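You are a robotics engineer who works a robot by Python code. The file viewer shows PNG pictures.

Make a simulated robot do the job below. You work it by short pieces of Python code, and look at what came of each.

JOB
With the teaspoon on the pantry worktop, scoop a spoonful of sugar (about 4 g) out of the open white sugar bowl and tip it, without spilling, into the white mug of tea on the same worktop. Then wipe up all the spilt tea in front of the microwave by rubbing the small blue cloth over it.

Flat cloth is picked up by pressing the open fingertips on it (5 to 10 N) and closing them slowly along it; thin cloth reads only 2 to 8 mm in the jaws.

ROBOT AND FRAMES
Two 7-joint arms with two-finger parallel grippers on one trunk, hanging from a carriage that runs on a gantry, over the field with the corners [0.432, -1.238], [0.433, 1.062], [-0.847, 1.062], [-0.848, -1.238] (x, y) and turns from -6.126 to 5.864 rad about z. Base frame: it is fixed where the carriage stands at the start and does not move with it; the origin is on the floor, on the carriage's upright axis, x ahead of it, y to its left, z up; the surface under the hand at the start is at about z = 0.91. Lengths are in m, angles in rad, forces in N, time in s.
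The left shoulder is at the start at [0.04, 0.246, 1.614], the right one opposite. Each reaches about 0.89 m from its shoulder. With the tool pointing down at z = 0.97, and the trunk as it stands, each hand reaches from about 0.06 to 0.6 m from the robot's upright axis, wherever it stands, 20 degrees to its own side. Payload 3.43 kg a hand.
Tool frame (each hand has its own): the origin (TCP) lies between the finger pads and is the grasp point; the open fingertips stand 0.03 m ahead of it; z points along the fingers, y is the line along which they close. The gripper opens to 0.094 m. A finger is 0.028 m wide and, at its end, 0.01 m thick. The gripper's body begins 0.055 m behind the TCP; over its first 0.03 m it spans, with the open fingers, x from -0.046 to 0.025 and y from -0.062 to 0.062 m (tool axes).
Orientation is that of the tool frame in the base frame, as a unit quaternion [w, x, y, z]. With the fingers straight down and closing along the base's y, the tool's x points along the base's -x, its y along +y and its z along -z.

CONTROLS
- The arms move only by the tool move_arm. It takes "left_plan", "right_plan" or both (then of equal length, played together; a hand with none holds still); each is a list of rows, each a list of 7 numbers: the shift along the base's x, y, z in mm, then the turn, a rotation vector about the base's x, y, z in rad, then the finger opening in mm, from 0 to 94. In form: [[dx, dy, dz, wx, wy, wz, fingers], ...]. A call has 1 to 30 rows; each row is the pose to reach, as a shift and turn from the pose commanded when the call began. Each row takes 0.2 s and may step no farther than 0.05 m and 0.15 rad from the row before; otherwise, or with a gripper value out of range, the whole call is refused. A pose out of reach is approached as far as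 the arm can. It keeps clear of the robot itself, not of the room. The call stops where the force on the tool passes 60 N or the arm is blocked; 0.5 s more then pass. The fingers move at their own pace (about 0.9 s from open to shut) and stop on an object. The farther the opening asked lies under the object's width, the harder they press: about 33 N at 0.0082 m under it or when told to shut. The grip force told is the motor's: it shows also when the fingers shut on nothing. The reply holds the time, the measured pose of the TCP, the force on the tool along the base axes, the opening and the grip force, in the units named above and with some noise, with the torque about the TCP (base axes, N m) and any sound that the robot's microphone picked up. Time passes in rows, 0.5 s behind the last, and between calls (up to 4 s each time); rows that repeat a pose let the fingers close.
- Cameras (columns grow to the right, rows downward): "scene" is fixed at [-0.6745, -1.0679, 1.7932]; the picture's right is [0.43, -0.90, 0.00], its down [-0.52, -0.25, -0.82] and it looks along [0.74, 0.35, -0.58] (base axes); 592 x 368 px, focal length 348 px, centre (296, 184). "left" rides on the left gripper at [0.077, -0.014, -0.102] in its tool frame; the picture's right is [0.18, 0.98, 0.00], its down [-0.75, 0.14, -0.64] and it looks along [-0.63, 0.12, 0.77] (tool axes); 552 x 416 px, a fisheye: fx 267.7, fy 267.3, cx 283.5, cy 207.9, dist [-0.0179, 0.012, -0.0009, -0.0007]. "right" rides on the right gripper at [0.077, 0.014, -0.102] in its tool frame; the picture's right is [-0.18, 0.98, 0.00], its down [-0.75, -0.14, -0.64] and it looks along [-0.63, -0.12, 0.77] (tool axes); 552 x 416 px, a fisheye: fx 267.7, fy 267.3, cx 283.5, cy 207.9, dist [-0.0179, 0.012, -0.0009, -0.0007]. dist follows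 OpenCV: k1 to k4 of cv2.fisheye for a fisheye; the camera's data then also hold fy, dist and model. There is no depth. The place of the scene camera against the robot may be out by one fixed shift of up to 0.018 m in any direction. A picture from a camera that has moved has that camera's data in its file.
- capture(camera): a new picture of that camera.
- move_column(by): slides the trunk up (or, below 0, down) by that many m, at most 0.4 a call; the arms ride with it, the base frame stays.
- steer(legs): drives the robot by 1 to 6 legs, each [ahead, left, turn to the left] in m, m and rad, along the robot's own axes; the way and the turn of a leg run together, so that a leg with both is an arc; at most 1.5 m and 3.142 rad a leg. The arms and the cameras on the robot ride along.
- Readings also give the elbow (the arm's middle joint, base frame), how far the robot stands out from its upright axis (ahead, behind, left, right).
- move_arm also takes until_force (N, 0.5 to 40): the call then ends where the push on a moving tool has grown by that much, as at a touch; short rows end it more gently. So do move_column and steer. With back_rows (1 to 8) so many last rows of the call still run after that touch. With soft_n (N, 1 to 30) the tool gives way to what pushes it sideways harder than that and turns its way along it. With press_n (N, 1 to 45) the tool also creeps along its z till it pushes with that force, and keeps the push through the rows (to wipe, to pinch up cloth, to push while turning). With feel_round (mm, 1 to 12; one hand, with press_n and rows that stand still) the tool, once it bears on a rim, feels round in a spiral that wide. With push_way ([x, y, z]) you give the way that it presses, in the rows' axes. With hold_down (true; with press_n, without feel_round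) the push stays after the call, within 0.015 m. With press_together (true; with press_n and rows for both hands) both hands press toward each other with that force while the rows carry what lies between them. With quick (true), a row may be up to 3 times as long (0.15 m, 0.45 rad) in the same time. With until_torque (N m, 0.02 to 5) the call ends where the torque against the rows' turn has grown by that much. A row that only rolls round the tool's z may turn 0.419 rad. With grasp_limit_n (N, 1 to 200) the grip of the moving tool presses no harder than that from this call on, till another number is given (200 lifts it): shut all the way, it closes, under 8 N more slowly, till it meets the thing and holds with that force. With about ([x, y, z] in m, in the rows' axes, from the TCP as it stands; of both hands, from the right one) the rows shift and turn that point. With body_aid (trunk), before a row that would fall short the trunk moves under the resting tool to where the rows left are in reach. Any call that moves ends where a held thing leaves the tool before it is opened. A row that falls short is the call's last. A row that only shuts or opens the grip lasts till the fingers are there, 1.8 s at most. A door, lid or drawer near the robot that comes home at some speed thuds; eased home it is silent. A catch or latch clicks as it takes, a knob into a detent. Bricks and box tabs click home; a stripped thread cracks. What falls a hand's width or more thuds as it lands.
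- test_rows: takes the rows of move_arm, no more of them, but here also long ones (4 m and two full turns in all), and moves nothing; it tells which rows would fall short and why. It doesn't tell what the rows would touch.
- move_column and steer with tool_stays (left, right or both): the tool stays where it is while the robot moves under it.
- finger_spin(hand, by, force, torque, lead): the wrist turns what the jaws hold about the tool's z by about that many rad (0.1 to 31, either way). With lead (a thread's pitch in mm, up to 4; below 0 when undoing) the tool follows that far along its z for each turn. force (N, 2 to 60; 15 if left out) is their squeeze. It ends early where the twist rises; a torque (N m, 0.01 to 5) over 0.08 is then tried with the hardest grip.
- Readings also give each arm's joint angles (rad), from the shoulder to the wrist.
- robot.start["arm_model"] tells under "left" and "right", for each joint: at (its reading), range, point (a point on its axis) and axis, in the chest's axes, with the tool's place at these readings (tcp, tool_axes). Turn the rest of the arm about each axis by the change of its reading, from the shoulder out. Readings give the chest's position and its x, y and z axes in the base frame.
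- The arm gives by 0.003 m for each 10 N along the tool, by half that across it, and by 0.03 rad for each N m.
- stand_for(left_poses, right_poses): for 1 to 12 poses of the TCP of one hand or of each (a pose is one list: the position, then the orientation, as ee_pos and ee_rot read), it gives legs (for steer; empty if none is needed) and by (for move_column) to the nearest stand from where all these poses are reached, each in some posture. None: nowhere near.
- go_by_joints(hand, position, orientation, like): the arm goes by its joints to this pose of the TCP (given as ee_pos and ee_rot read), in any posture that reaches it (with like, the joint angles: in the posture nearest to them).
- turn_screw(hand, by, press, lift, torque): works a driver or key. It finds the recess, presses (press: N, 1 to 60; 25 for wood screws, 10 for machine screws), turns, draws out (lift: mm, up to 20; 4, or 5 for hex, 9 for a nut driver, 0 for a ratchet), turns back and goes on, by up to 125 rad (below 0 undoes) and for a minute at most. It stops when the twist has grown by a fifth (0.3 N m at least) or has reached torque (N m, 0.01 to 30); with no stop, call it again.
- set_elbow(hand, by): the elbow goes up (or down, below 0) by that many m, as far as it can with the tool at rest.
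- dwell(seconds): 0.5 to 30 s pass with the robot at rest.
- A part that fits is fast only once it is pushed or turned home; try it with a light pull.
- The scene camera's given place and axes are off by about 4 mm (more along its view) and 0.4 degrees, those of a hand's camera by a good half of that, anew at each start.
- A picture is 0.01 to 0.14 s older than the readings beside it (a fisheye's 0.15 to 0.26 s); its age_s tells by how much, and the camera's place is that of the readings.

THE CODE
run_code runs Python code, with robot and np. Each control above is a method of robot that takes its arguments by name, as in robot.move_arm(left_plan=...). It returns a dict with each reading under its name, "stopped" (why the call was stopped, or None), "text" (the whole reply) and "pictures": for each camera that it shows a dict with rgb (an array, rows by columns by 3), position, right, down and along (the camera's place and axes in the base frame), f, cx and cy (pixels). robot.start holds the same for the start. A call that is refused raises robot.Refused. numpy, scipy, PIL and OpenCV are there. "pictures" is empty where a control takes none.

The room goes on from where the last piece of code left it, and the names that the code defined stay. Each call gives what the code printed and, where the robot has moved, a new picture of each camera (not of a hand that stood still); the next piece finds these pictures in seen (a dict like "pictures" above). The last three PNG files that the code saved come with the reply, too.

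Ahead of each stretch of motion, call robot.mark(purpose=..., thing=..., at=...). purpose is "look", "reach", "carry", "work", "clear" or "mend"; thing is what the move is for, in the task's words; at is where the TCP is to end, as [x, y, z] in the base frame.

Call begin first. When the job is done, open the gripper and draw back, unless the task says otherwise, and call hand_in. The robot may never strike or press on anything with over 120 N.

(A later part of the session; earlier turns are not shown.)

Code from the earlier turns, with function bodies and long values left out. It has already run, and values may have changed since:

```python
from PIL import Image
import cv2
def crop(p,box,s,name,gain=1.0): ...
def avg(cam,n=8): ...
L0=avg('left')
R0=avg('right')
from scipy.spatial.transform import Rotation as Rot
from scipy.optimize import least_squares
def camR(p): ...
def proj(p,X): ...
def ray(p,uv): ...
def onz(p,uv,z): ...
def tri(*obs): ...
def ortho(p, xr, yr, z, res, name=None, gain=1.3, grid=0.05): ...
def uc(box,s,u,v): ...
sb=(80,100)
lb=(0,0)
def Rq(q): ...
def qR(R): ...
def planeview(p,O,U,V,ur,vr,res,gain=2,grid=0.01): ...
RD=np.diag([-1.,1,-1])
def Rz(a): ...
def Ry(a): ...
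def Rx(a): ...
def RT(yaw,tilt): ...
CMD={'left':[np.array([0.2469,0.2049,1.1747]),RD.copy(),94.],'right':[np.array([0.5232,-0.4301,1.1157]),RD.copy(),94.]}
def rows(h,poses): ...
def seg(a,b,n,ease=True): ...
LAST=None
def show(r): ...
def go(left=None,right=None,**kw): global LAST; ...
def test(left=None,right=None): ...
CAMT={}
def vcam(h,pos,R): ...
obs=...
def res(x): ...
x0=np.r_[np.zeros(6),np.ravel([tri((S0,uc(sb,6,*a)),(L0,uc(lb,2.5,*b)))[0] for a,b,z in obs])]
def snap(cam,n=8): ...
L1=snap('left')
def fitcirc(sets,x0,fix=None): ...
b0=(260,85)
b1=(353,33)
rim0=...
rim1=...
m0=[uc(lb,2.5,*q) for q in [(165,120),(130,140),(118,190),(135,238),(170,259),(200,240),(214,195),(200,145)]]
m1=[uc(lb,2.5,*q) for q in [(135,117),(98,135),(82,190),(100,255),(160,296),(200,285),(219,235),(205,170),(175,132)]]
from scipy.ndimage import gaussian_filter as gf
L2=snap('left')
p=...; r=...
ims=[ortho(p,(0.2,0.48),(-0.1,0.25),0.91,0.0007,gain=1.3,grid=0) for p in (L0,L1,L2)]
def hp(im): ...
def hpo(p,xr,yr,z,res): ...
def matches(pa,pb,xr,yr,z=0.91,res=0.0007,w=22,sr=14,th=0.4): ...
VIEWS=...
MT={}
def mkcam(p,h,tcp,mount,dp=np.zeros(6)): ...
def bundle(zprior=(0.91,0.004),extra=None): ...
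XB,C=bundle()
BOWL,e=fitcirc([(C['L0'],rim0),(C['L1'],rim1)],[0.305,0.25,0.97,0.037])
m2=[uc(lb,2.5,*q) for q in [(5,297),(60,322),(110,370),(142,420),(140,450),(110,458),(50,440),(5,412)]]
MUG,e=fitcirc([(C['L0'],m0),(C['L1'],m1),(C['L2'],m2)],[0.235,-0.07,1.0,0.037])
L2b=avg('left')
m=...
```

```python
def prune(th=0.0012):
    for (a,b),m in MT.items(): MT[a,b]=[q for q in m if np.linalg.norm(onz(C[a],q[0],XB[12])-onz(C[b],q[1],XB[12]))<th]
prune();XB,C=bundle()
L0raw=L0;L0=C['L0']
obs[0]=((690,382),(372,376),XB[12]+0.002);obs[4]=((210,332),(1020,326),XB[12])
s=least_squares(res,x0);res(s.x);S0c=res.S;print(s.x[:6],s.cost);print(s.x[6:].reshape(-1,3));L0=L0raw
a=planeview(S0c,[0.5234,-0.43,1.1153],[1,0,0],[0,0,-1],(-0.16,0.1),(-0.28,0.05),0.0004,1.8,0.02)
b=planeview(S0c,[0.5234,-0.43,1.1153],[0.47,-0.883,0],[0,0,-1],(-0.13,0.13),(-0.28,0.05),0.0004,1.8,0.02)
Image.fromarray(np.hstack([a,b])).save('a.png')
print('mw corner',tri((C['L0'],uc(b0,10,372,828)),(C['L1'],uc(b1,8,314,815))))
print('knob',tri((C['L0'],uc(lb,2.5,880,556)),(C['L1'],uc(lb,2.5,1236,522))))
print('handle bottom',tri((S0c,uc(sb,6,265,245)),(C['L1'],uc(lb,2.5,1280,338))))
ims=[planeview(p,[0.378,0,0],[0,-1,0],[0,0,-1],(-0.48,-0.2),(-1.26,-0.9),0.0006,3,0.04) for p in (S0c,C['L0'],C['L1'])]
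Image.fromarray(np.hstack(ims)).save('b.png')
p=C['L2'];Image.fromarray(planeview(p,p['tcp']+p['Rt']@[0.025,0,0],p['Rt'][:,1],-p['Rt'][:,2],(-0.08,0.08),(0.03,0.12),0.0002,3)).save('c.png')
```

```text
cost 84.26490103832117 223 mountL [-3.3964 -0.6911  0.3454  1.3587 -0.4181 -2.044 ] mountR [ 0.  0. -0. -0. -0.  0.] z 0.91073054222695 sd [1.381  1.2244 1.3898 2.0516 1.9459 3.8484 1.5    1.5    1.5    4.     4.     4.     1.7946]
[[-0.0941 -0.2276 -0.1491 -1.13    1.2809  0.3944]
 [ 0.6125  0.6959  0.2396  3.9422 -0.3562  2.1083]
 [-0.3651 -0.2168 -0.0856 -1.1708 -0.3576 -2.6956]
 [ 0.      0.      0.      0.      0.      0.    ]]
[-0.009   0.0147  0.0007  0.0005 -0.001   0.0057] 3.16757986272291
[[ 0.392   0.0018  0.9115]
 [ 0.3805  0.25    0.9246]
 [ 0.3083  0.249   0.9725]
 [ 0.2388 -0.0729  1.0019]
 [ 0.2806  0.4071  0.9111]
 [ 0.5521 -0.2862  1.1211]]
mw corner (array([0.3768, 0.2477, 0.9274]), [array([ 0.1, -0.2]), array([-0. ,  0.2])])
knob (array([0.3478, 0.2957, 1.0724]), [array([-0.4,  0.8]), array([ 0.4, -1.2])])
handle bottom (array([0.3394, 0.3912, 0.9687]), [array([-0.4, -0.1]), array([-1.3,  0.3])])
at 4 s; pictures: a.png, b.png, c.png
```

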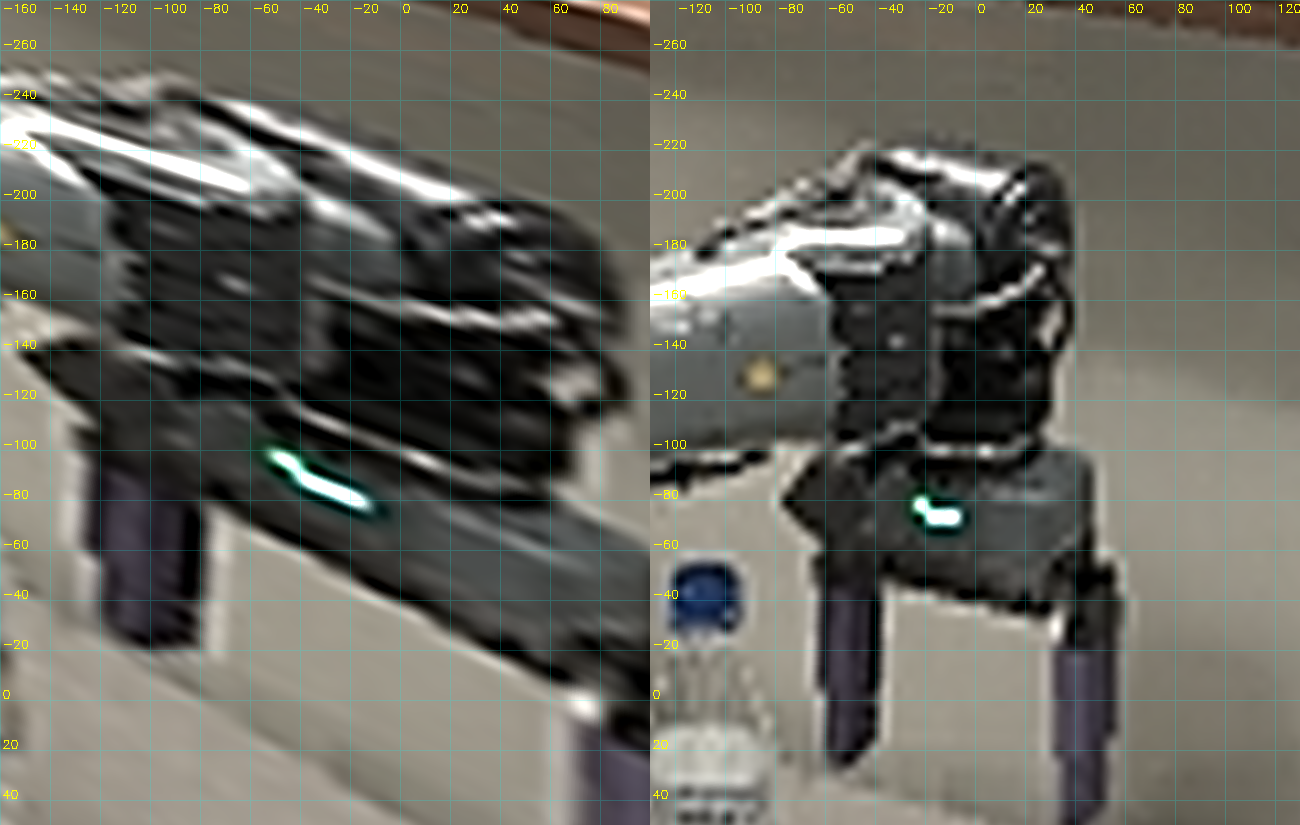

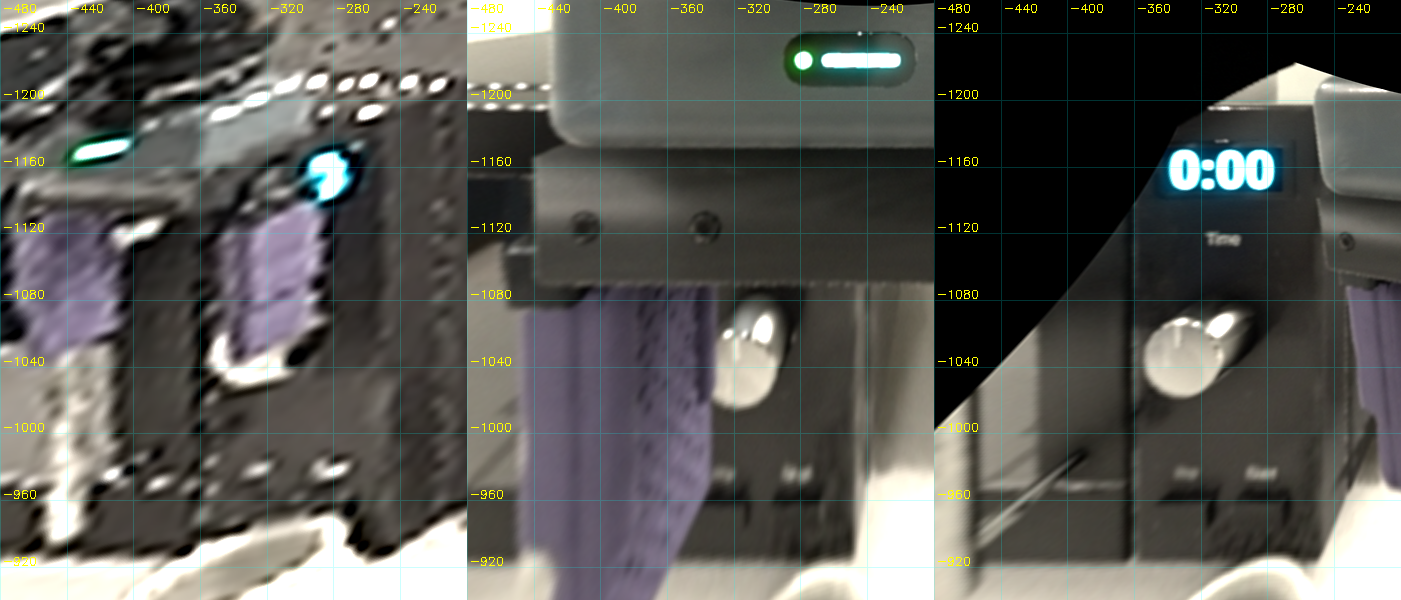

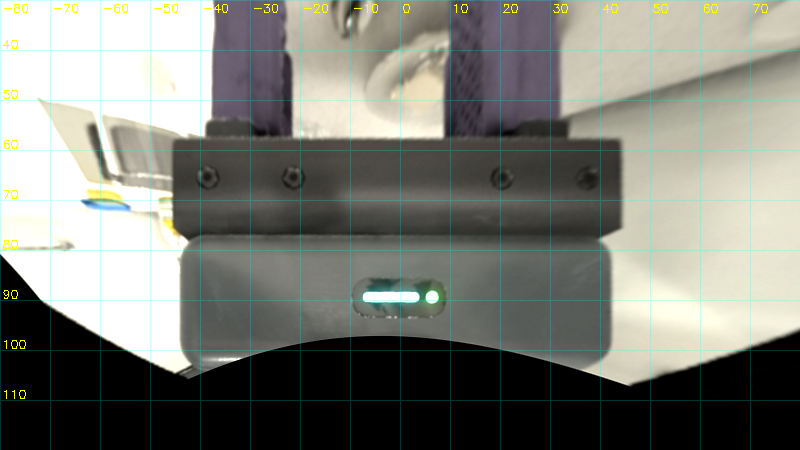

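```python
ZT=XB[12]
E=onz(C['L2'],uc((210,70),7,606,212),ZT+0.002);N=onz(C['L2'],uc((210,70),7,470,700),ZT+0.011);T=onz(C['L2'],uc((210,70),7,432,808),ZT+0.008)
print(E,N,T,np.degrees(np.arctan2(*(N-E)[1::-1])),np.degrees(np.arctan2(*(T-E)[1::-1])))
PSI=-53.8;PHI=42.
dS=Rz(PSI)@[1,0,0]
E0=E-0.004*dS;E0[2]=ZT
RG=RT(PSI,PHI);CORNER=np.array([0.014,0,0.029])
def grasp_pose(h,g,s=0.044): return [E0+s*dS+[0,0,h]-RG@CORNER,RG,g]
print(grasp_pose(0,0))
robot.mark(purpose='reach',thing='teaspoon',at=[float(x) for x in grasp_pose(0.001,0)[0]])
r=go(left=seg(CMD['left'],grasp_pose(0.009,38.),7))
def addview(n,h):
    p=avg(h);VIEWS[n]=(p,h,LAST[h+'_ee_pos']);C[n]=mkcam(p,h,LAST[h+'_ee_pos'],XB[:6] if h=='left' else XB[6:12]);return C[n]
p=addview('L3','left')
nS=np.cross(dS,[0,0,1])
Image.fromarray(np.vstack([planeview(C[k],E0,dS,nS,(-0.02,0.2),(-0.03,0.03),0.0002,1.6) for k in ('L0','L2','L3')])).save('a.png')
crop(p,(200,80,380,240),6,'b.png',1.6)
```

```text
[ 0.3933 -0.0004  0.9127] [ 0.4415 -0.0661  0.9217] [ 0.4621 -0.0949  0.9187] -53.735511478343625 -53.93720690757344
[array([ 0.4116, -0.0255,  0.9416]), array([[-0.4389,  0.807 ,  0.3952],
       [ 0.5997,  0.5906, -0.54  ],
       [-0.6691,  0.    , -0.7431]]), 0]
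stopped: None t 5.3 base [0.0006, 0.0006, 0.002] chest [0.0005, -0.0001, 1.6141]
left pos [0.4112, -0.0264, 0.9508] err mm [-0.4 -0.9  0.2] rot err deg [-0.1 -0.1 -0.1] F [-0.5, -0.4, 0.3] M [0.02, -0.01, 0.0] gap 0.0379 0.1 
   q [0.028, 0.038, -0.511, 1.119, -0.349, -0.405, -0.155] elbow [0.0767, 0.2444, 1.2778]
right pos [0.5235, -0.4299, 1.1153] err mm [ 0.3  0.2 -0.4] rot err deg [-0.1  0.   0.1] F [0.5, 0.3, 0.7] M [0.01, -0.05, -0.02] gap 0.094 0.2 
   q [0.361, 0.136, 0.387, 1.257, -0.236, -1.642, -0.175] elbow [0.1865, -0.305, 1.3128]
  | left joints allow a turn about the tool's z of: [4.538, -0.873]
at 5 s; pictures: scene, left, a.png, b.png
```

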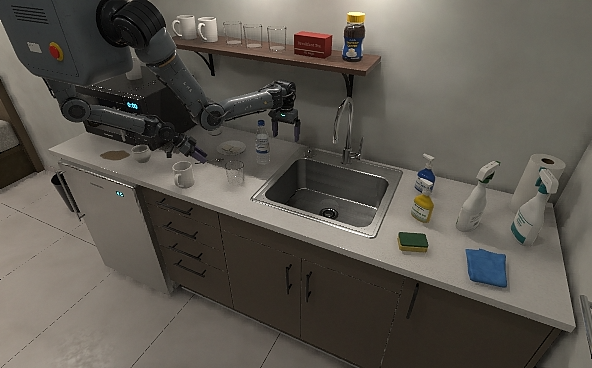

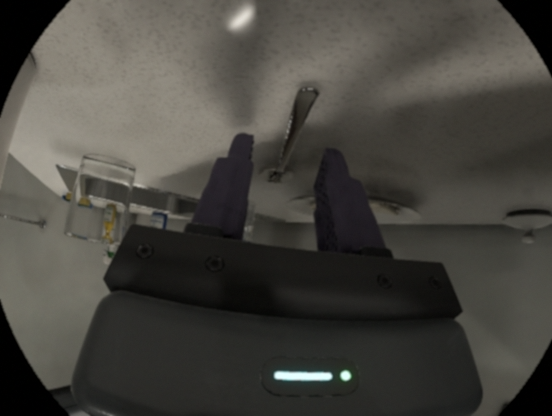

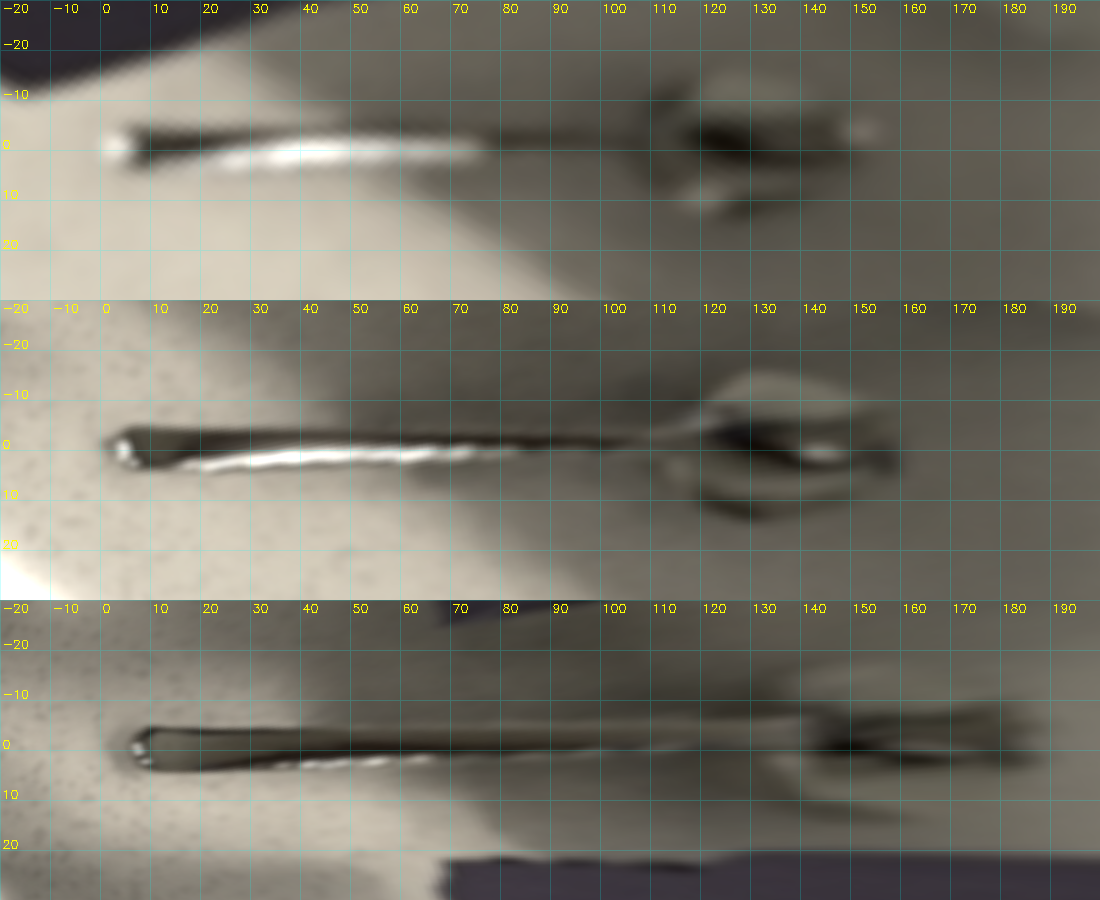

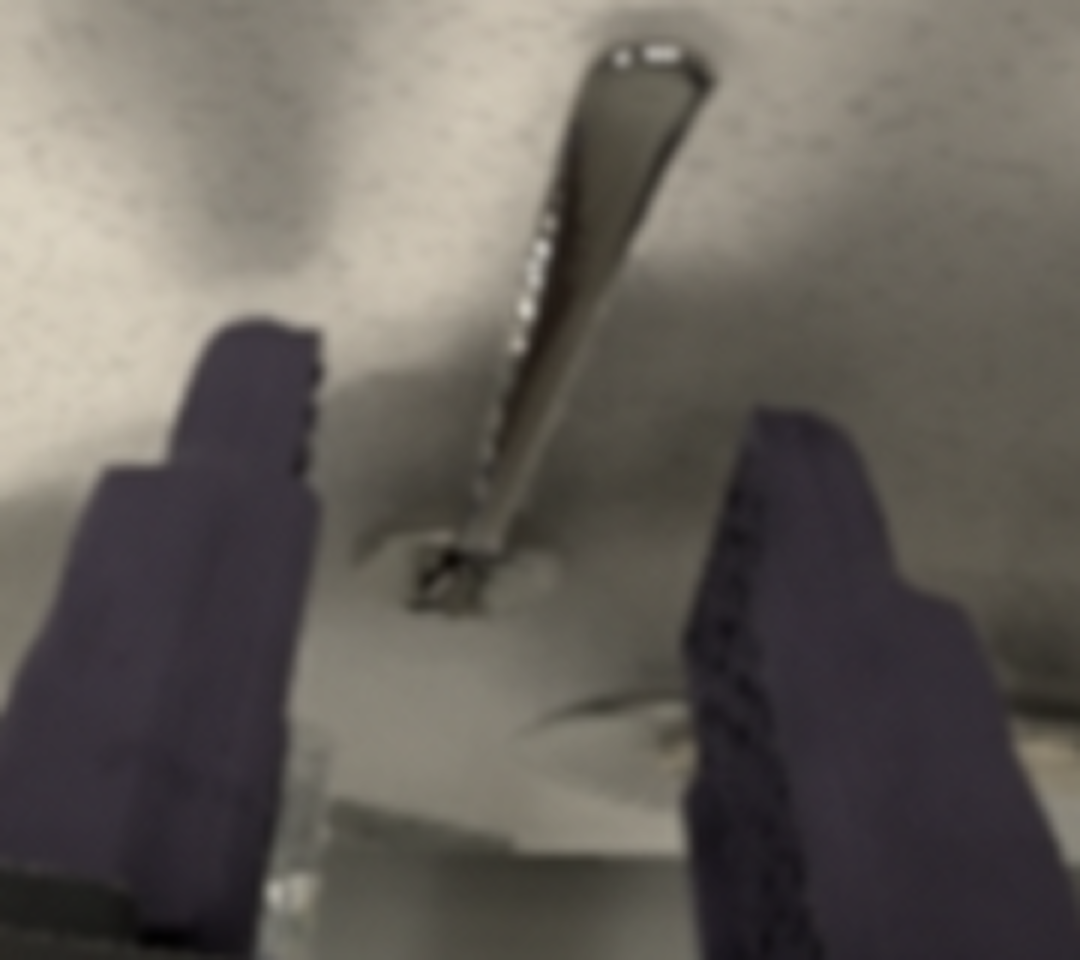

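```python
for a in ('L1','L2'):
    MT[a,'L3']=matches(C[a],C['L3'],(0.28,0.55),(-0.16,0.16),z=ZT,res=0.0005);print(len(MT[a,'L3']),np.median([q[3] for q in MT[a,'L3']],0)*1000)
XB,C=bundle();prune();XB,C=bundle();ZT=XB[12]
def sp(X): return np.round([(X-E0)@dS*1000,(X-E0)@nS*1000,(X[2]-ZT)*1000],1)
b3=(200,80)
X,e=tri((C['L0'],uc((90,135),14,830,212)),(C['L2'],uc((210,70),7,610,190)),(C['L3'],uc(b3,6,660,40)));print('end',sp(X),e)
X,e=tri((C['L0'],uc((90,135),14,160,718)),(C['L2'],uc((210,70),7,412,877)),(C['L3'],uc(b3,6,440,614)));print('tip',sp(X),e)
E0[2]=ZT
p=C['L3'];print('corner',sp(p['tcp']+p['Rt']@CORNER),'cam',sp(p['position']))
for uv,y in (((322,328),-0.019),((756,408),0.019)):
    d=p['Rt'].T@ray(p,uc(b3,6,*uv));o=p['Rt'].T@(p['position']-p['tcp']);print(o+d*(y-o[1])/d[1],o+d*(0.029-o[2])/d[2])
Image.fromarray(np.vstack([planeview(C[k],E0,dS,nS,(-0.02,0.2),(-0.03,0.03),0.0002,1.6) for k in ('L0','L2','L3')])).save('a.png')
```

```text
65 [ 0.8105 -1.9868  0.    ]
85 [ 0.9037 -1.5974  0.    ]
cost 116.9988985199339 381 mountL [-3.3915 -0.7747 -0.5771  3.1401  0.2771 -1.9777] mountR [-0. -0. -0. -0. -0. -0.] z 0.9114529832940819 sd [1.4191 1.1718 1.2914 1.9439 1.4592 2.7237 1.5    1.5    1.5    4.     4.     4.     1.6984]
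[[-0.1299 -0.2259 -0.2085 -0.9555  2.0032  0.8337]
 [ 0.6482  0.4674  0.2781  4.1944 -0.1635  2.9386]
 [-0.1316 -0.9671  0.0149 -1.6213 -1.1158 -1.2299]
 [ 0.     -0.     -0.     -0.      0.      0.    ]
 [-0.1491  0.3922 -0.0882  0.1377  0.2005 -1.2329]]
cost 114.76090494238277 379 mountL [-3.0338 -0.7213 -0.5803  2.6985 -0.0348 -2.2168] mountR [-0.  0.  0.  0. -0. -0.] z 0.911267488445237 sd [1.4257 1.158  1.2853 1.9314 1.4313 2.719  1.5    1.5    1.5    4.     4.     4.     1.6894]
[[-0.149  -0.2242 -0.1838 -0.7463  1.8584  1.0603]
 [ 0.6942  0.4386  0.2494  4.4509 -0.1847  3.0851]
 [-0.1317 -1.0024 -0.0071 -1.3097 -0.9565 -1.3714]
 [ 0.      0.      0.      0.      0.     -0.    ]
 [-0.1409  0.4215 -0.0629  0.0102  0.1353 -1.5327]]
end [-2.   1.1  4.7] [array([-0.4,  0.1]), array([ 0.3, -0.9]), array([0.5, 0.4])]
tip [144.4   0.    9. ] [array([-0.1, -0.6]), array([0.4, 0.9]), array([ 0.6, -0.2])]
corner [44.1  0.8  8.6] cam [-88.6  15.3  66.1]
[ 0.0265 -0.019   0.0002] [ 0.0132 -0.0202  0.029 ]
[0.0144 0.019  0.0254] [0.0127 0.0199 0.029 ]
at 5 s; pictures: a.png
```

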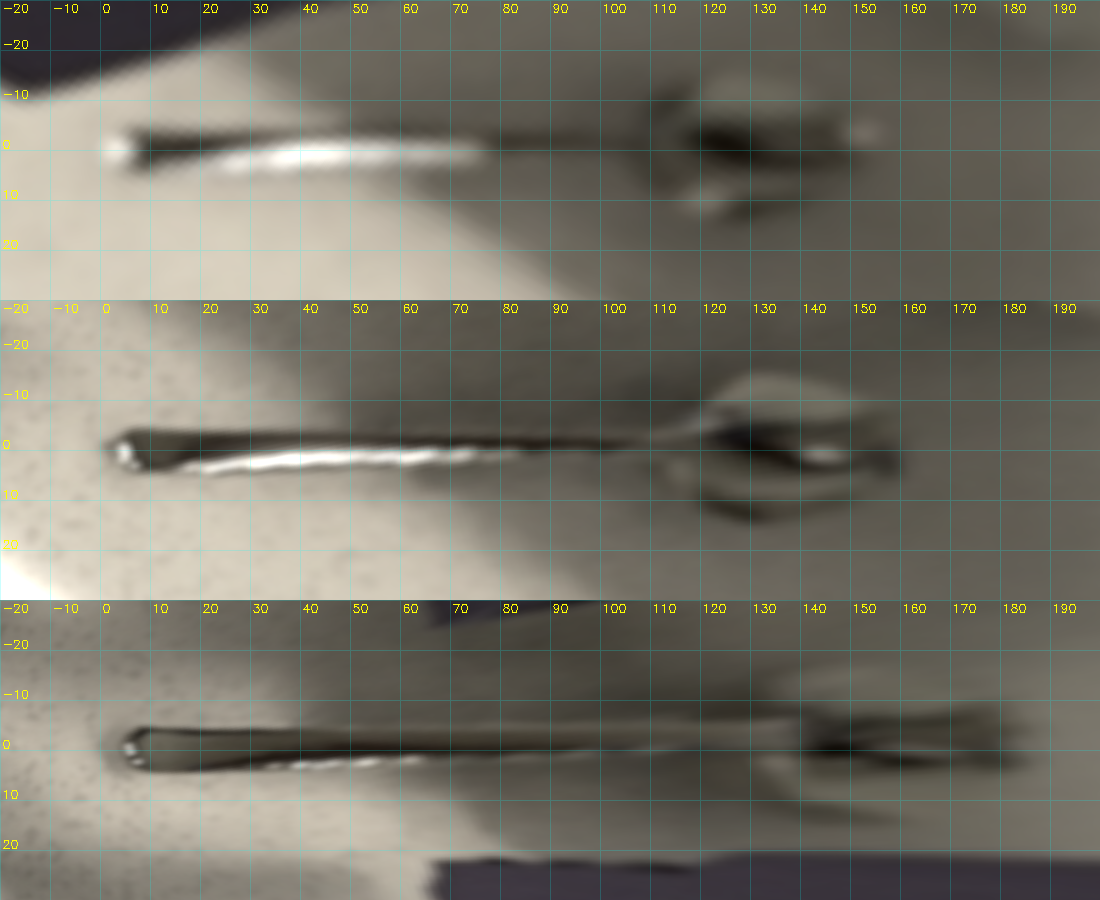

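```python
hs=[0.006,0.004,0.003,0.002,0.001,0.0,-0.001,-0.002,-0.003,-0.004,-0.005]
gs=[32,26]+[22]*9
r=go(left=[grasp_pose(h,g,0.043) for h,g in zip(hs,gs)],until_force=2.5)
print(sp(np.array(r['left_ee_pos'])+Rq(r['left_ee_rot'])@CORNER))
p=addview('L4','left');crop(p,(200,80,380,240),6,'b.png',1.6)
```

```text
stopped: stopped in row 9 (left hand): the force on the tool changed by as much as was asked; the commanded pose now lies on the row's line, as far along as the tool got t 7.6 base [0.0006, 0.0006, 0.002] chest [0.0004, -0.0001, 1.614]
left pos [0.4106, -0.0244, 0.9417] err mm [-0.4  0.2  4.5] rot err deg [-0.   0.1 -0.1] F [0.3, 0.6, 0.8] M [0.01, 0.0, 0.02] gap 0.0219 0.1 
   q [0.042, 0.031, -0.515, 1.07, -0.344, -0.375, -0.166] elbow [0.082, 0.2395, 1.2738]
right pos [0.5234, -0.43, 1.1152] err mm [ 0.2  0.1 -0.5] rot err deg [-0.1  0.   0.1] F [0.0, -0.7, 0.1] M [-0.03, -0.01, 0.01] gap 0.094 0.0 
   q [0.361, 0.136, 0.389, 1.257, -0.236, -1.644, -0.175] elbow [0.1865, -0.3053, 1.3119]
  | left joints allow a turn about the tool's z of: [4.538, -0.873]
  | stopped in row 9 (left hand): the force on the tool changed by as much as was asked; the commanded pose now lies on the row's line, as far along as the tool got
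[42.5  0.3 -0.5]
at 8 s; pictures: scene, left, b.png
```

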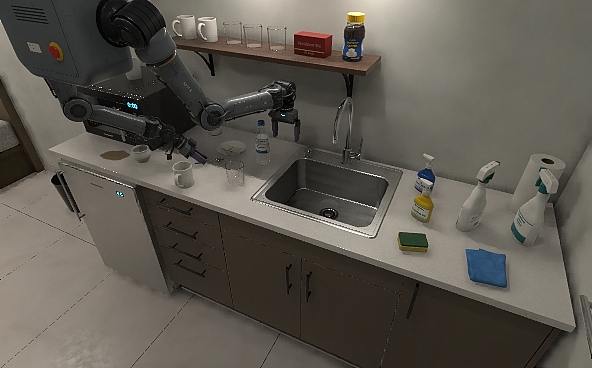

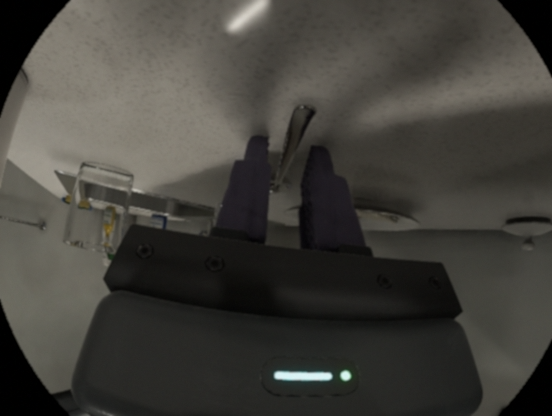

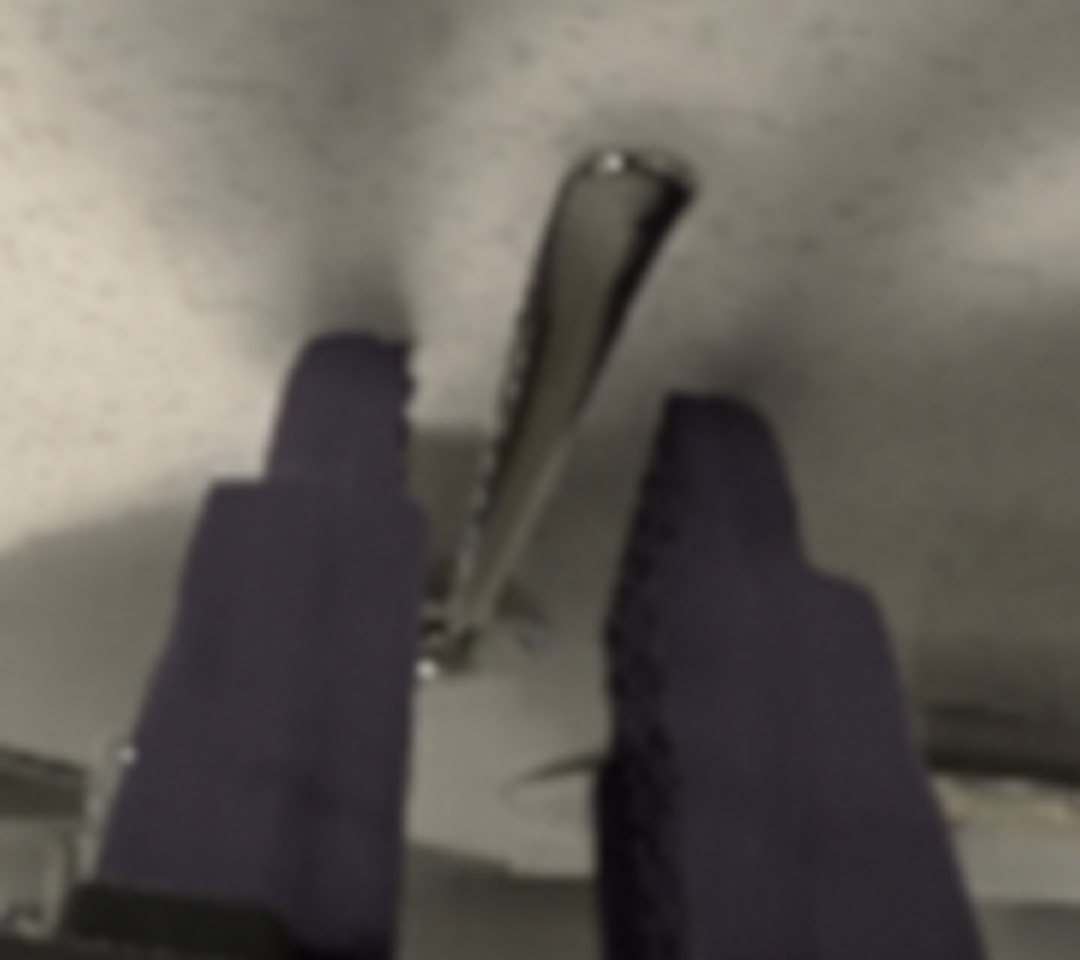

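```python
CMD['left']=grasp_pose(-0.0005,22.,0.043)
GP=grasp_pose(0.0,0.,0.043)
r=go(left=[GP,GP,GP])
p=addview('L5','left');crop(p,(200,80,380,240),6,'b.png',1.6)
```

```text
stopped: None t 8.8 base [0.0006, 0.0006, 0.002] chest [0.0004, -0.0001, 1.6141]
left pos [0.4107, -0.0244, 0.9417] err mm [-0.3  0.2 -0.5] rot err deg [-0.1 -0.  -0.1] F [0.0, -0.1, -0.8] M [0.01, -0.01, 0.02] gap 0.0062 33.2 
   q [0.042, 0.031, -0.515, 1.07, -0.344, -0.375, -0.166] elbow [0.082, 0.2395, 1.2738]
right pos [0.5234, -0.4299, 1.1152] err mm [ 0.2  0.2 -0.5] rot err deg [-0.1  0.   0.1] F [0.2, -0.7, -0.1] M [-0.04, 0.03, 0.01] gap 0.094 0.1 
   q [0.361, 0.134, 0.389, 1.257, -0.236, -1.644, -0.175] elbow [0.1831, -0.3066, 1.3101]
  | left_mean force: [-0.12, 0.55, -0.09]
  | right_mean force: [-0.11, -0.29, -0.15]
  | left joints allow a turn about the tool's z of: [4.538, -0.873]
at 9 s; pictures: scene, left, b.png
```

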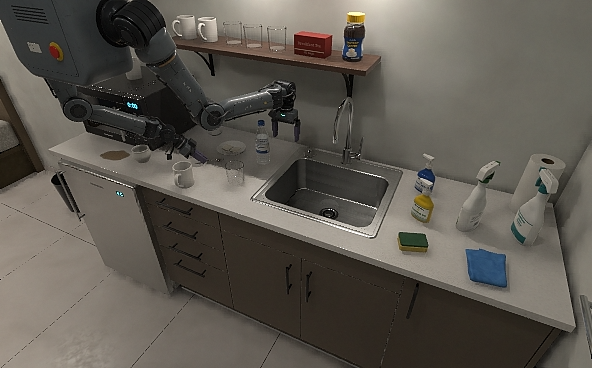

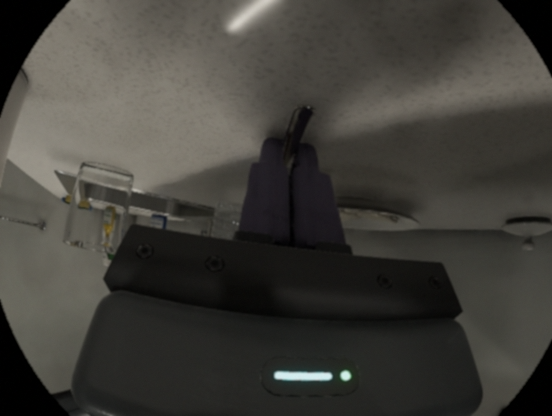

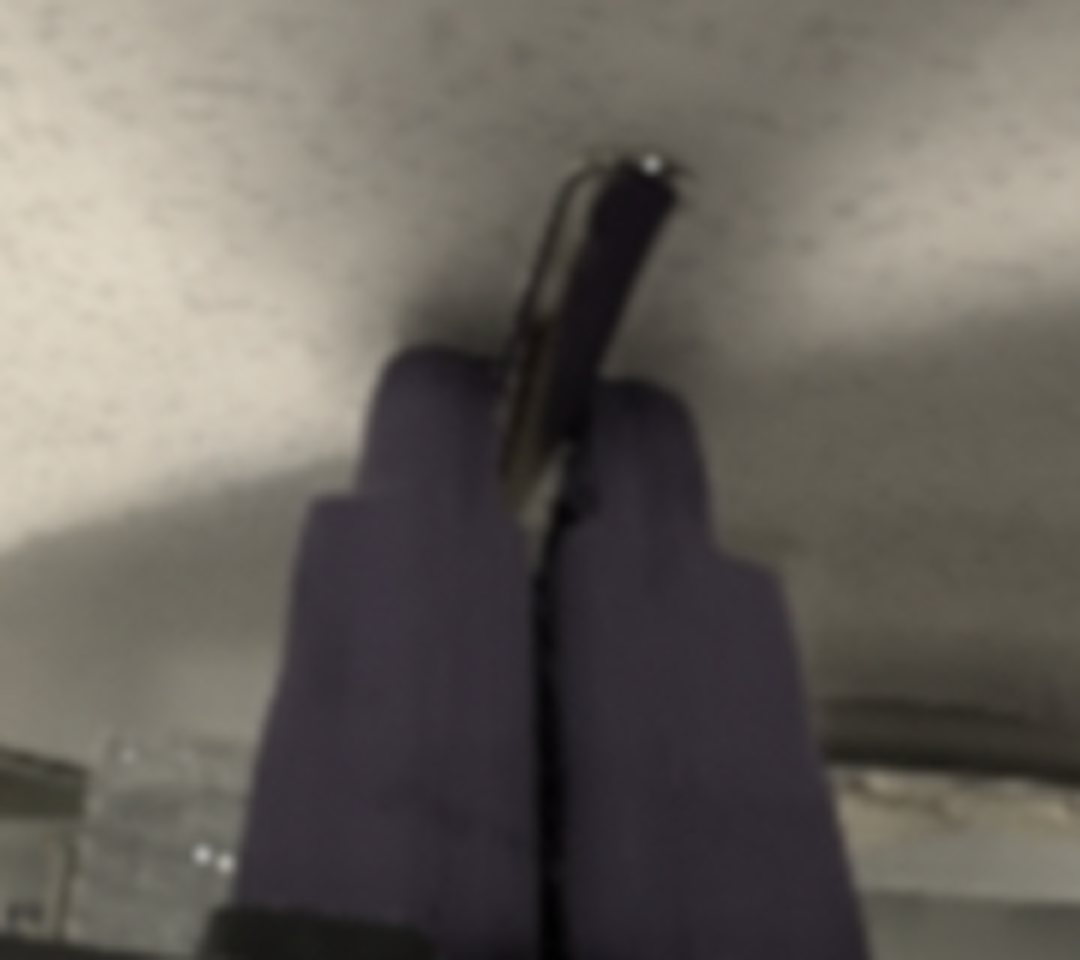

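```python
TCPG=np.array(LAST['left_ee_pos'])
def spt(s,h,l=0.):
    v=RG.T@(E0+s*dS+[0,0,h]-TCPG);v[1]=l;return v
TIP=spt(0.1435,0.009);print(TIP)
BOWL,e=fitcirc([(C['L0'],rim0),(C['L1'],rim1)],[0.305,0.25,0.97,0.037]);print('rim',BOWL,e)
MUG,e=fitcirc([(C['L0'],m0),(C['L1'],m1),(C['L2'],m2)],[0.235,-0.07,1.0,0.037]);print('mug',MUG,e)
def spose(tip,psi,th,roll=0.):
    R=Rz(psi)@Ry(th)@Rx(roll)@Ry(-PHI)@RD;return [np.array(tip)-R@TIP,R,0.]
def boxpts(x,y,z,n=5): return np.array([[a,b,c] for a in np.linspace(*x,n) for b in np.linspace(*y,n+4) for c in np.linspace(*z,n+2)])
HAND=np.vstack([boxpts((-0.027,0.027),(-0.049,0.049),(-0.115,-0.055)),boxpts((-0.046,0),(-0.034,0.034),(-0.115,-0.055)),boxpts((-0.016,0.016),(-0.02,0.02),(-0.055,0.029)),boxpts((0.03,0.095),(-0.04,0.02),(-0.135,-0.09)),
  np.array([[0.042*np.cos(a),0.042*np.sin(a),z] for a in np.linspace(0,6.28,24) for z in np.linspace(-0.225,-0.115,12)])])
def dbox(P,lo,hi):
    d=np.maximum(np.array(lo)-P,P-np.array(hi));return (np.linalg.norm(np.maximum(d,0),axis=1)+np.minimum(d.max(1),0)).min()
def dcyl(P,c,r,ztop):
    d=np.stack([np.hypot(P[:,0]-c[0],P[:,1]-c[1])-r,P[:,2]-ztop],1);return (np.linalg.norm(np.maximum(d,0),axis=1)+np.minimum(d.max(1),0)).min()
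def clear(pose,pts=HAND):
    P=pose[0]+pts@pose[1].T
    d=np.stack([np.hypot(P[:,1]-0.30,P[:,2]-1.067)-0.021,0.348-P[:,0]],1);kn=(np.linalg.norm(np.maximum(d,0),axis=1)+np.minimum(d.max(1),0)).min()
    return np.round(1000*np.array([dbox(P,[0.377,0.246,0.9],[0.76,0.75,1.197]),kn,dbox(P,[0.333,0.38,0.96],[0.38,0.405,1.17]),dcyl(P,BOWL,0.046,0.977),dcyl(P,MUG,0.043,1.006)]))
for psi in (10,0,-10,-20,-30,-45,-60):
    d=Rz(psi)@[1,0,0]
    print(psi,[(th,clear(spose([*(BOWL[:2]+rr*d[:2]),z],psi,th))[:2]) for th,rr,z in ((70,-0.018,0.925),(65,-0.010,0.921),(60,-0.002,0.921),(55,0.005,0.921),(45,0.022,0.921))])
from scipy.interpolate import CubicSpline,PchipInterpolator
def ease(n,k=0.7):
    t=np.arange(1,n+1)/n;return (1-k)*t+k*(3*t*t-2*t**3)
def bez(P,t):
    P=[np.array(p,float) for p in P]
    while len(P)>1: P=[a+(b-a)*t for a,b in zip(P[:-1],P[1:])]
    return P[0]
def steps(h,pl):
    q=[CMD[h]]+pl
    return max(np.linalg.norm(a[0]-b[0]) for a,b in zip(q[:-1],q[1:])),max(Rot.from_matrix(a[1]@b[1].T).magnitude() for a,b in zip(q[:-1],q[1:]))
print('shelf',[S0c['position']+ray(S0c,uv)*(0.77-S0c['position'][0])/ray(S0c,uv)[0] for uv in [(381,57)]],onz(S0c,(365,70),1.37))
```

```text
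[-0.0673  0.      0.0895]
rim [0.3072 0.2494 0.9761 0.037 ] 0.32
mug [ 0.2395 -0.0734  1.0055  0.0374] 1.15
10 [(70, array([-16.,   4.])), (65, array([-4., 10.])), (60, array([ 9., 17.])), (55, array([27., 26.])), (45, array([57., 37.]))]
0 [(70, array([-16.,   0.])), (65, array([-4.,  6.])), (60, array([ 9., 13.])), (55, array([27., 20.])), (45, array([58., 32.]))]
-10 [(70, array([-13.,   3.])), (65, array([-3.,  5.])), (60, array([ 9., 10.])), (55, array([27., 16.])), (45, array([53., 26.]))]
-20 [(70, array([-9.,  5.])), (65, array([-1.,  8.])), (60, array([10.,  9.])), (55, array([27., 13.])), (45, array([47., 21.]))]
-30 [(70, array([-5.,  1.])), (65, array([3., 5.])), (60, array([12.,  9.])), (55, array([27., 13.])), (45, array([43., 17.]))]
-45 [(70, array([5., 5.])), (65, array([8., 2.])), (60, array([16.,  3.])), (55, array([24.,  6.])), (45, array([38., 13.]))]
-60 [(70, array([10.,  5.])), (65, array([11.,  4.])), (60, array([16.,  3.])), (55, array([22.,  4.])), (45, array([31.,  3.]))]
shelf [array([ 0.77  , -0.7387,  1.4005])] [ 0.6749 -0.7036  1.37  ]
at 9 s; pictures: none, as the robot has not moved
```

```python
PSB=-10.;dB=Rz(PSB)@[1,0,0];nB=Rz(PSB)@[0,1,0]
def bpose(rr,z,th,l=0.): return spose([*(BOWL[:2]+rr*dB[:2]+l*nB[:2]),z],PSB,th)
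hov=bpose(0.0,0.992,52);print(hov[0])
p0=CMD['left'][0]
pl=[]
for t in ease(16):
    u=np.clip((t-0.08)/0.92,0,1);u=0.5*u+0.5*(3*u*u-2*u**3)
    pl.append([bez([p0,p0+[0,0,0.12],hov[0]+[0.03,-0.12,0.01],hov[0]],t),RT(PSI+(PSB-PSI)*u,PHI-52*u),0.])
print(steps('left',pl));print(np.min([clear(q) for q in pl],0),np.min([clear(q,TIP[None]) for q in pl],0))
test(left=pl)
robot.mark(purpose='carry',thing='teaspoon',at=[float(x) for x in hov[0]])
assert np.min([clear(q) for q in pl])>8 and np.min([clear(q,TIP[None]) for q in pl])>10
r=go(left=pl)
p=addview('L6','left');crop(p,(200,80,380,240),6,'b.png',1.6)
crop(avg('scene'),(60,60,240,200),6,'a.png',1.4)
```

```text
[0.2572 0.2583 1.0918]
(np.float64(0.03577882798042129), 0.1352307356786149)
[45. 61. 85. 83. 74.] [ 64.  81. 133.  15. 162.]
every row is in reach
stopped: None t 14.2 base [0.0006, 0.0006, 0.002] chest [-0.0005, -0.0, 1.6143]
left pos [0.2572, 0.2578, 1.0917] err mm [ 0.  -0.5 -0.1] rot err deg [-0.2 -0.1  0.3] F [1.4, -0.3, -1.1] M [0.01, 0.02, 0.01] gap 0.0062 33.0 
   q [0.827, 0.934, -1.58, 1.965, -1.265, -0.503, 2.363] elbow [0.206, 0.5005, 1.4611]
right pos [0.5234, -0.43, 1.1152] err mm [ 0.2  0.1 -0.5] rot err deg [-0.1  0.   0.1] F [0.2, 1.4, 0.3] M [0.01, -0.01, 0.02] gap 0.094 0.0 
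   q [0.361, 0.136, 0.387, 1.255, -0.236, -1.642, -0.175] elbow [0.1831, -0.3066, 1.3101]
  | left joints allow a turn about the tool's z of: [5.585, -0.698]
at 14 s; pictures: scene, left, b.png, a.png
```

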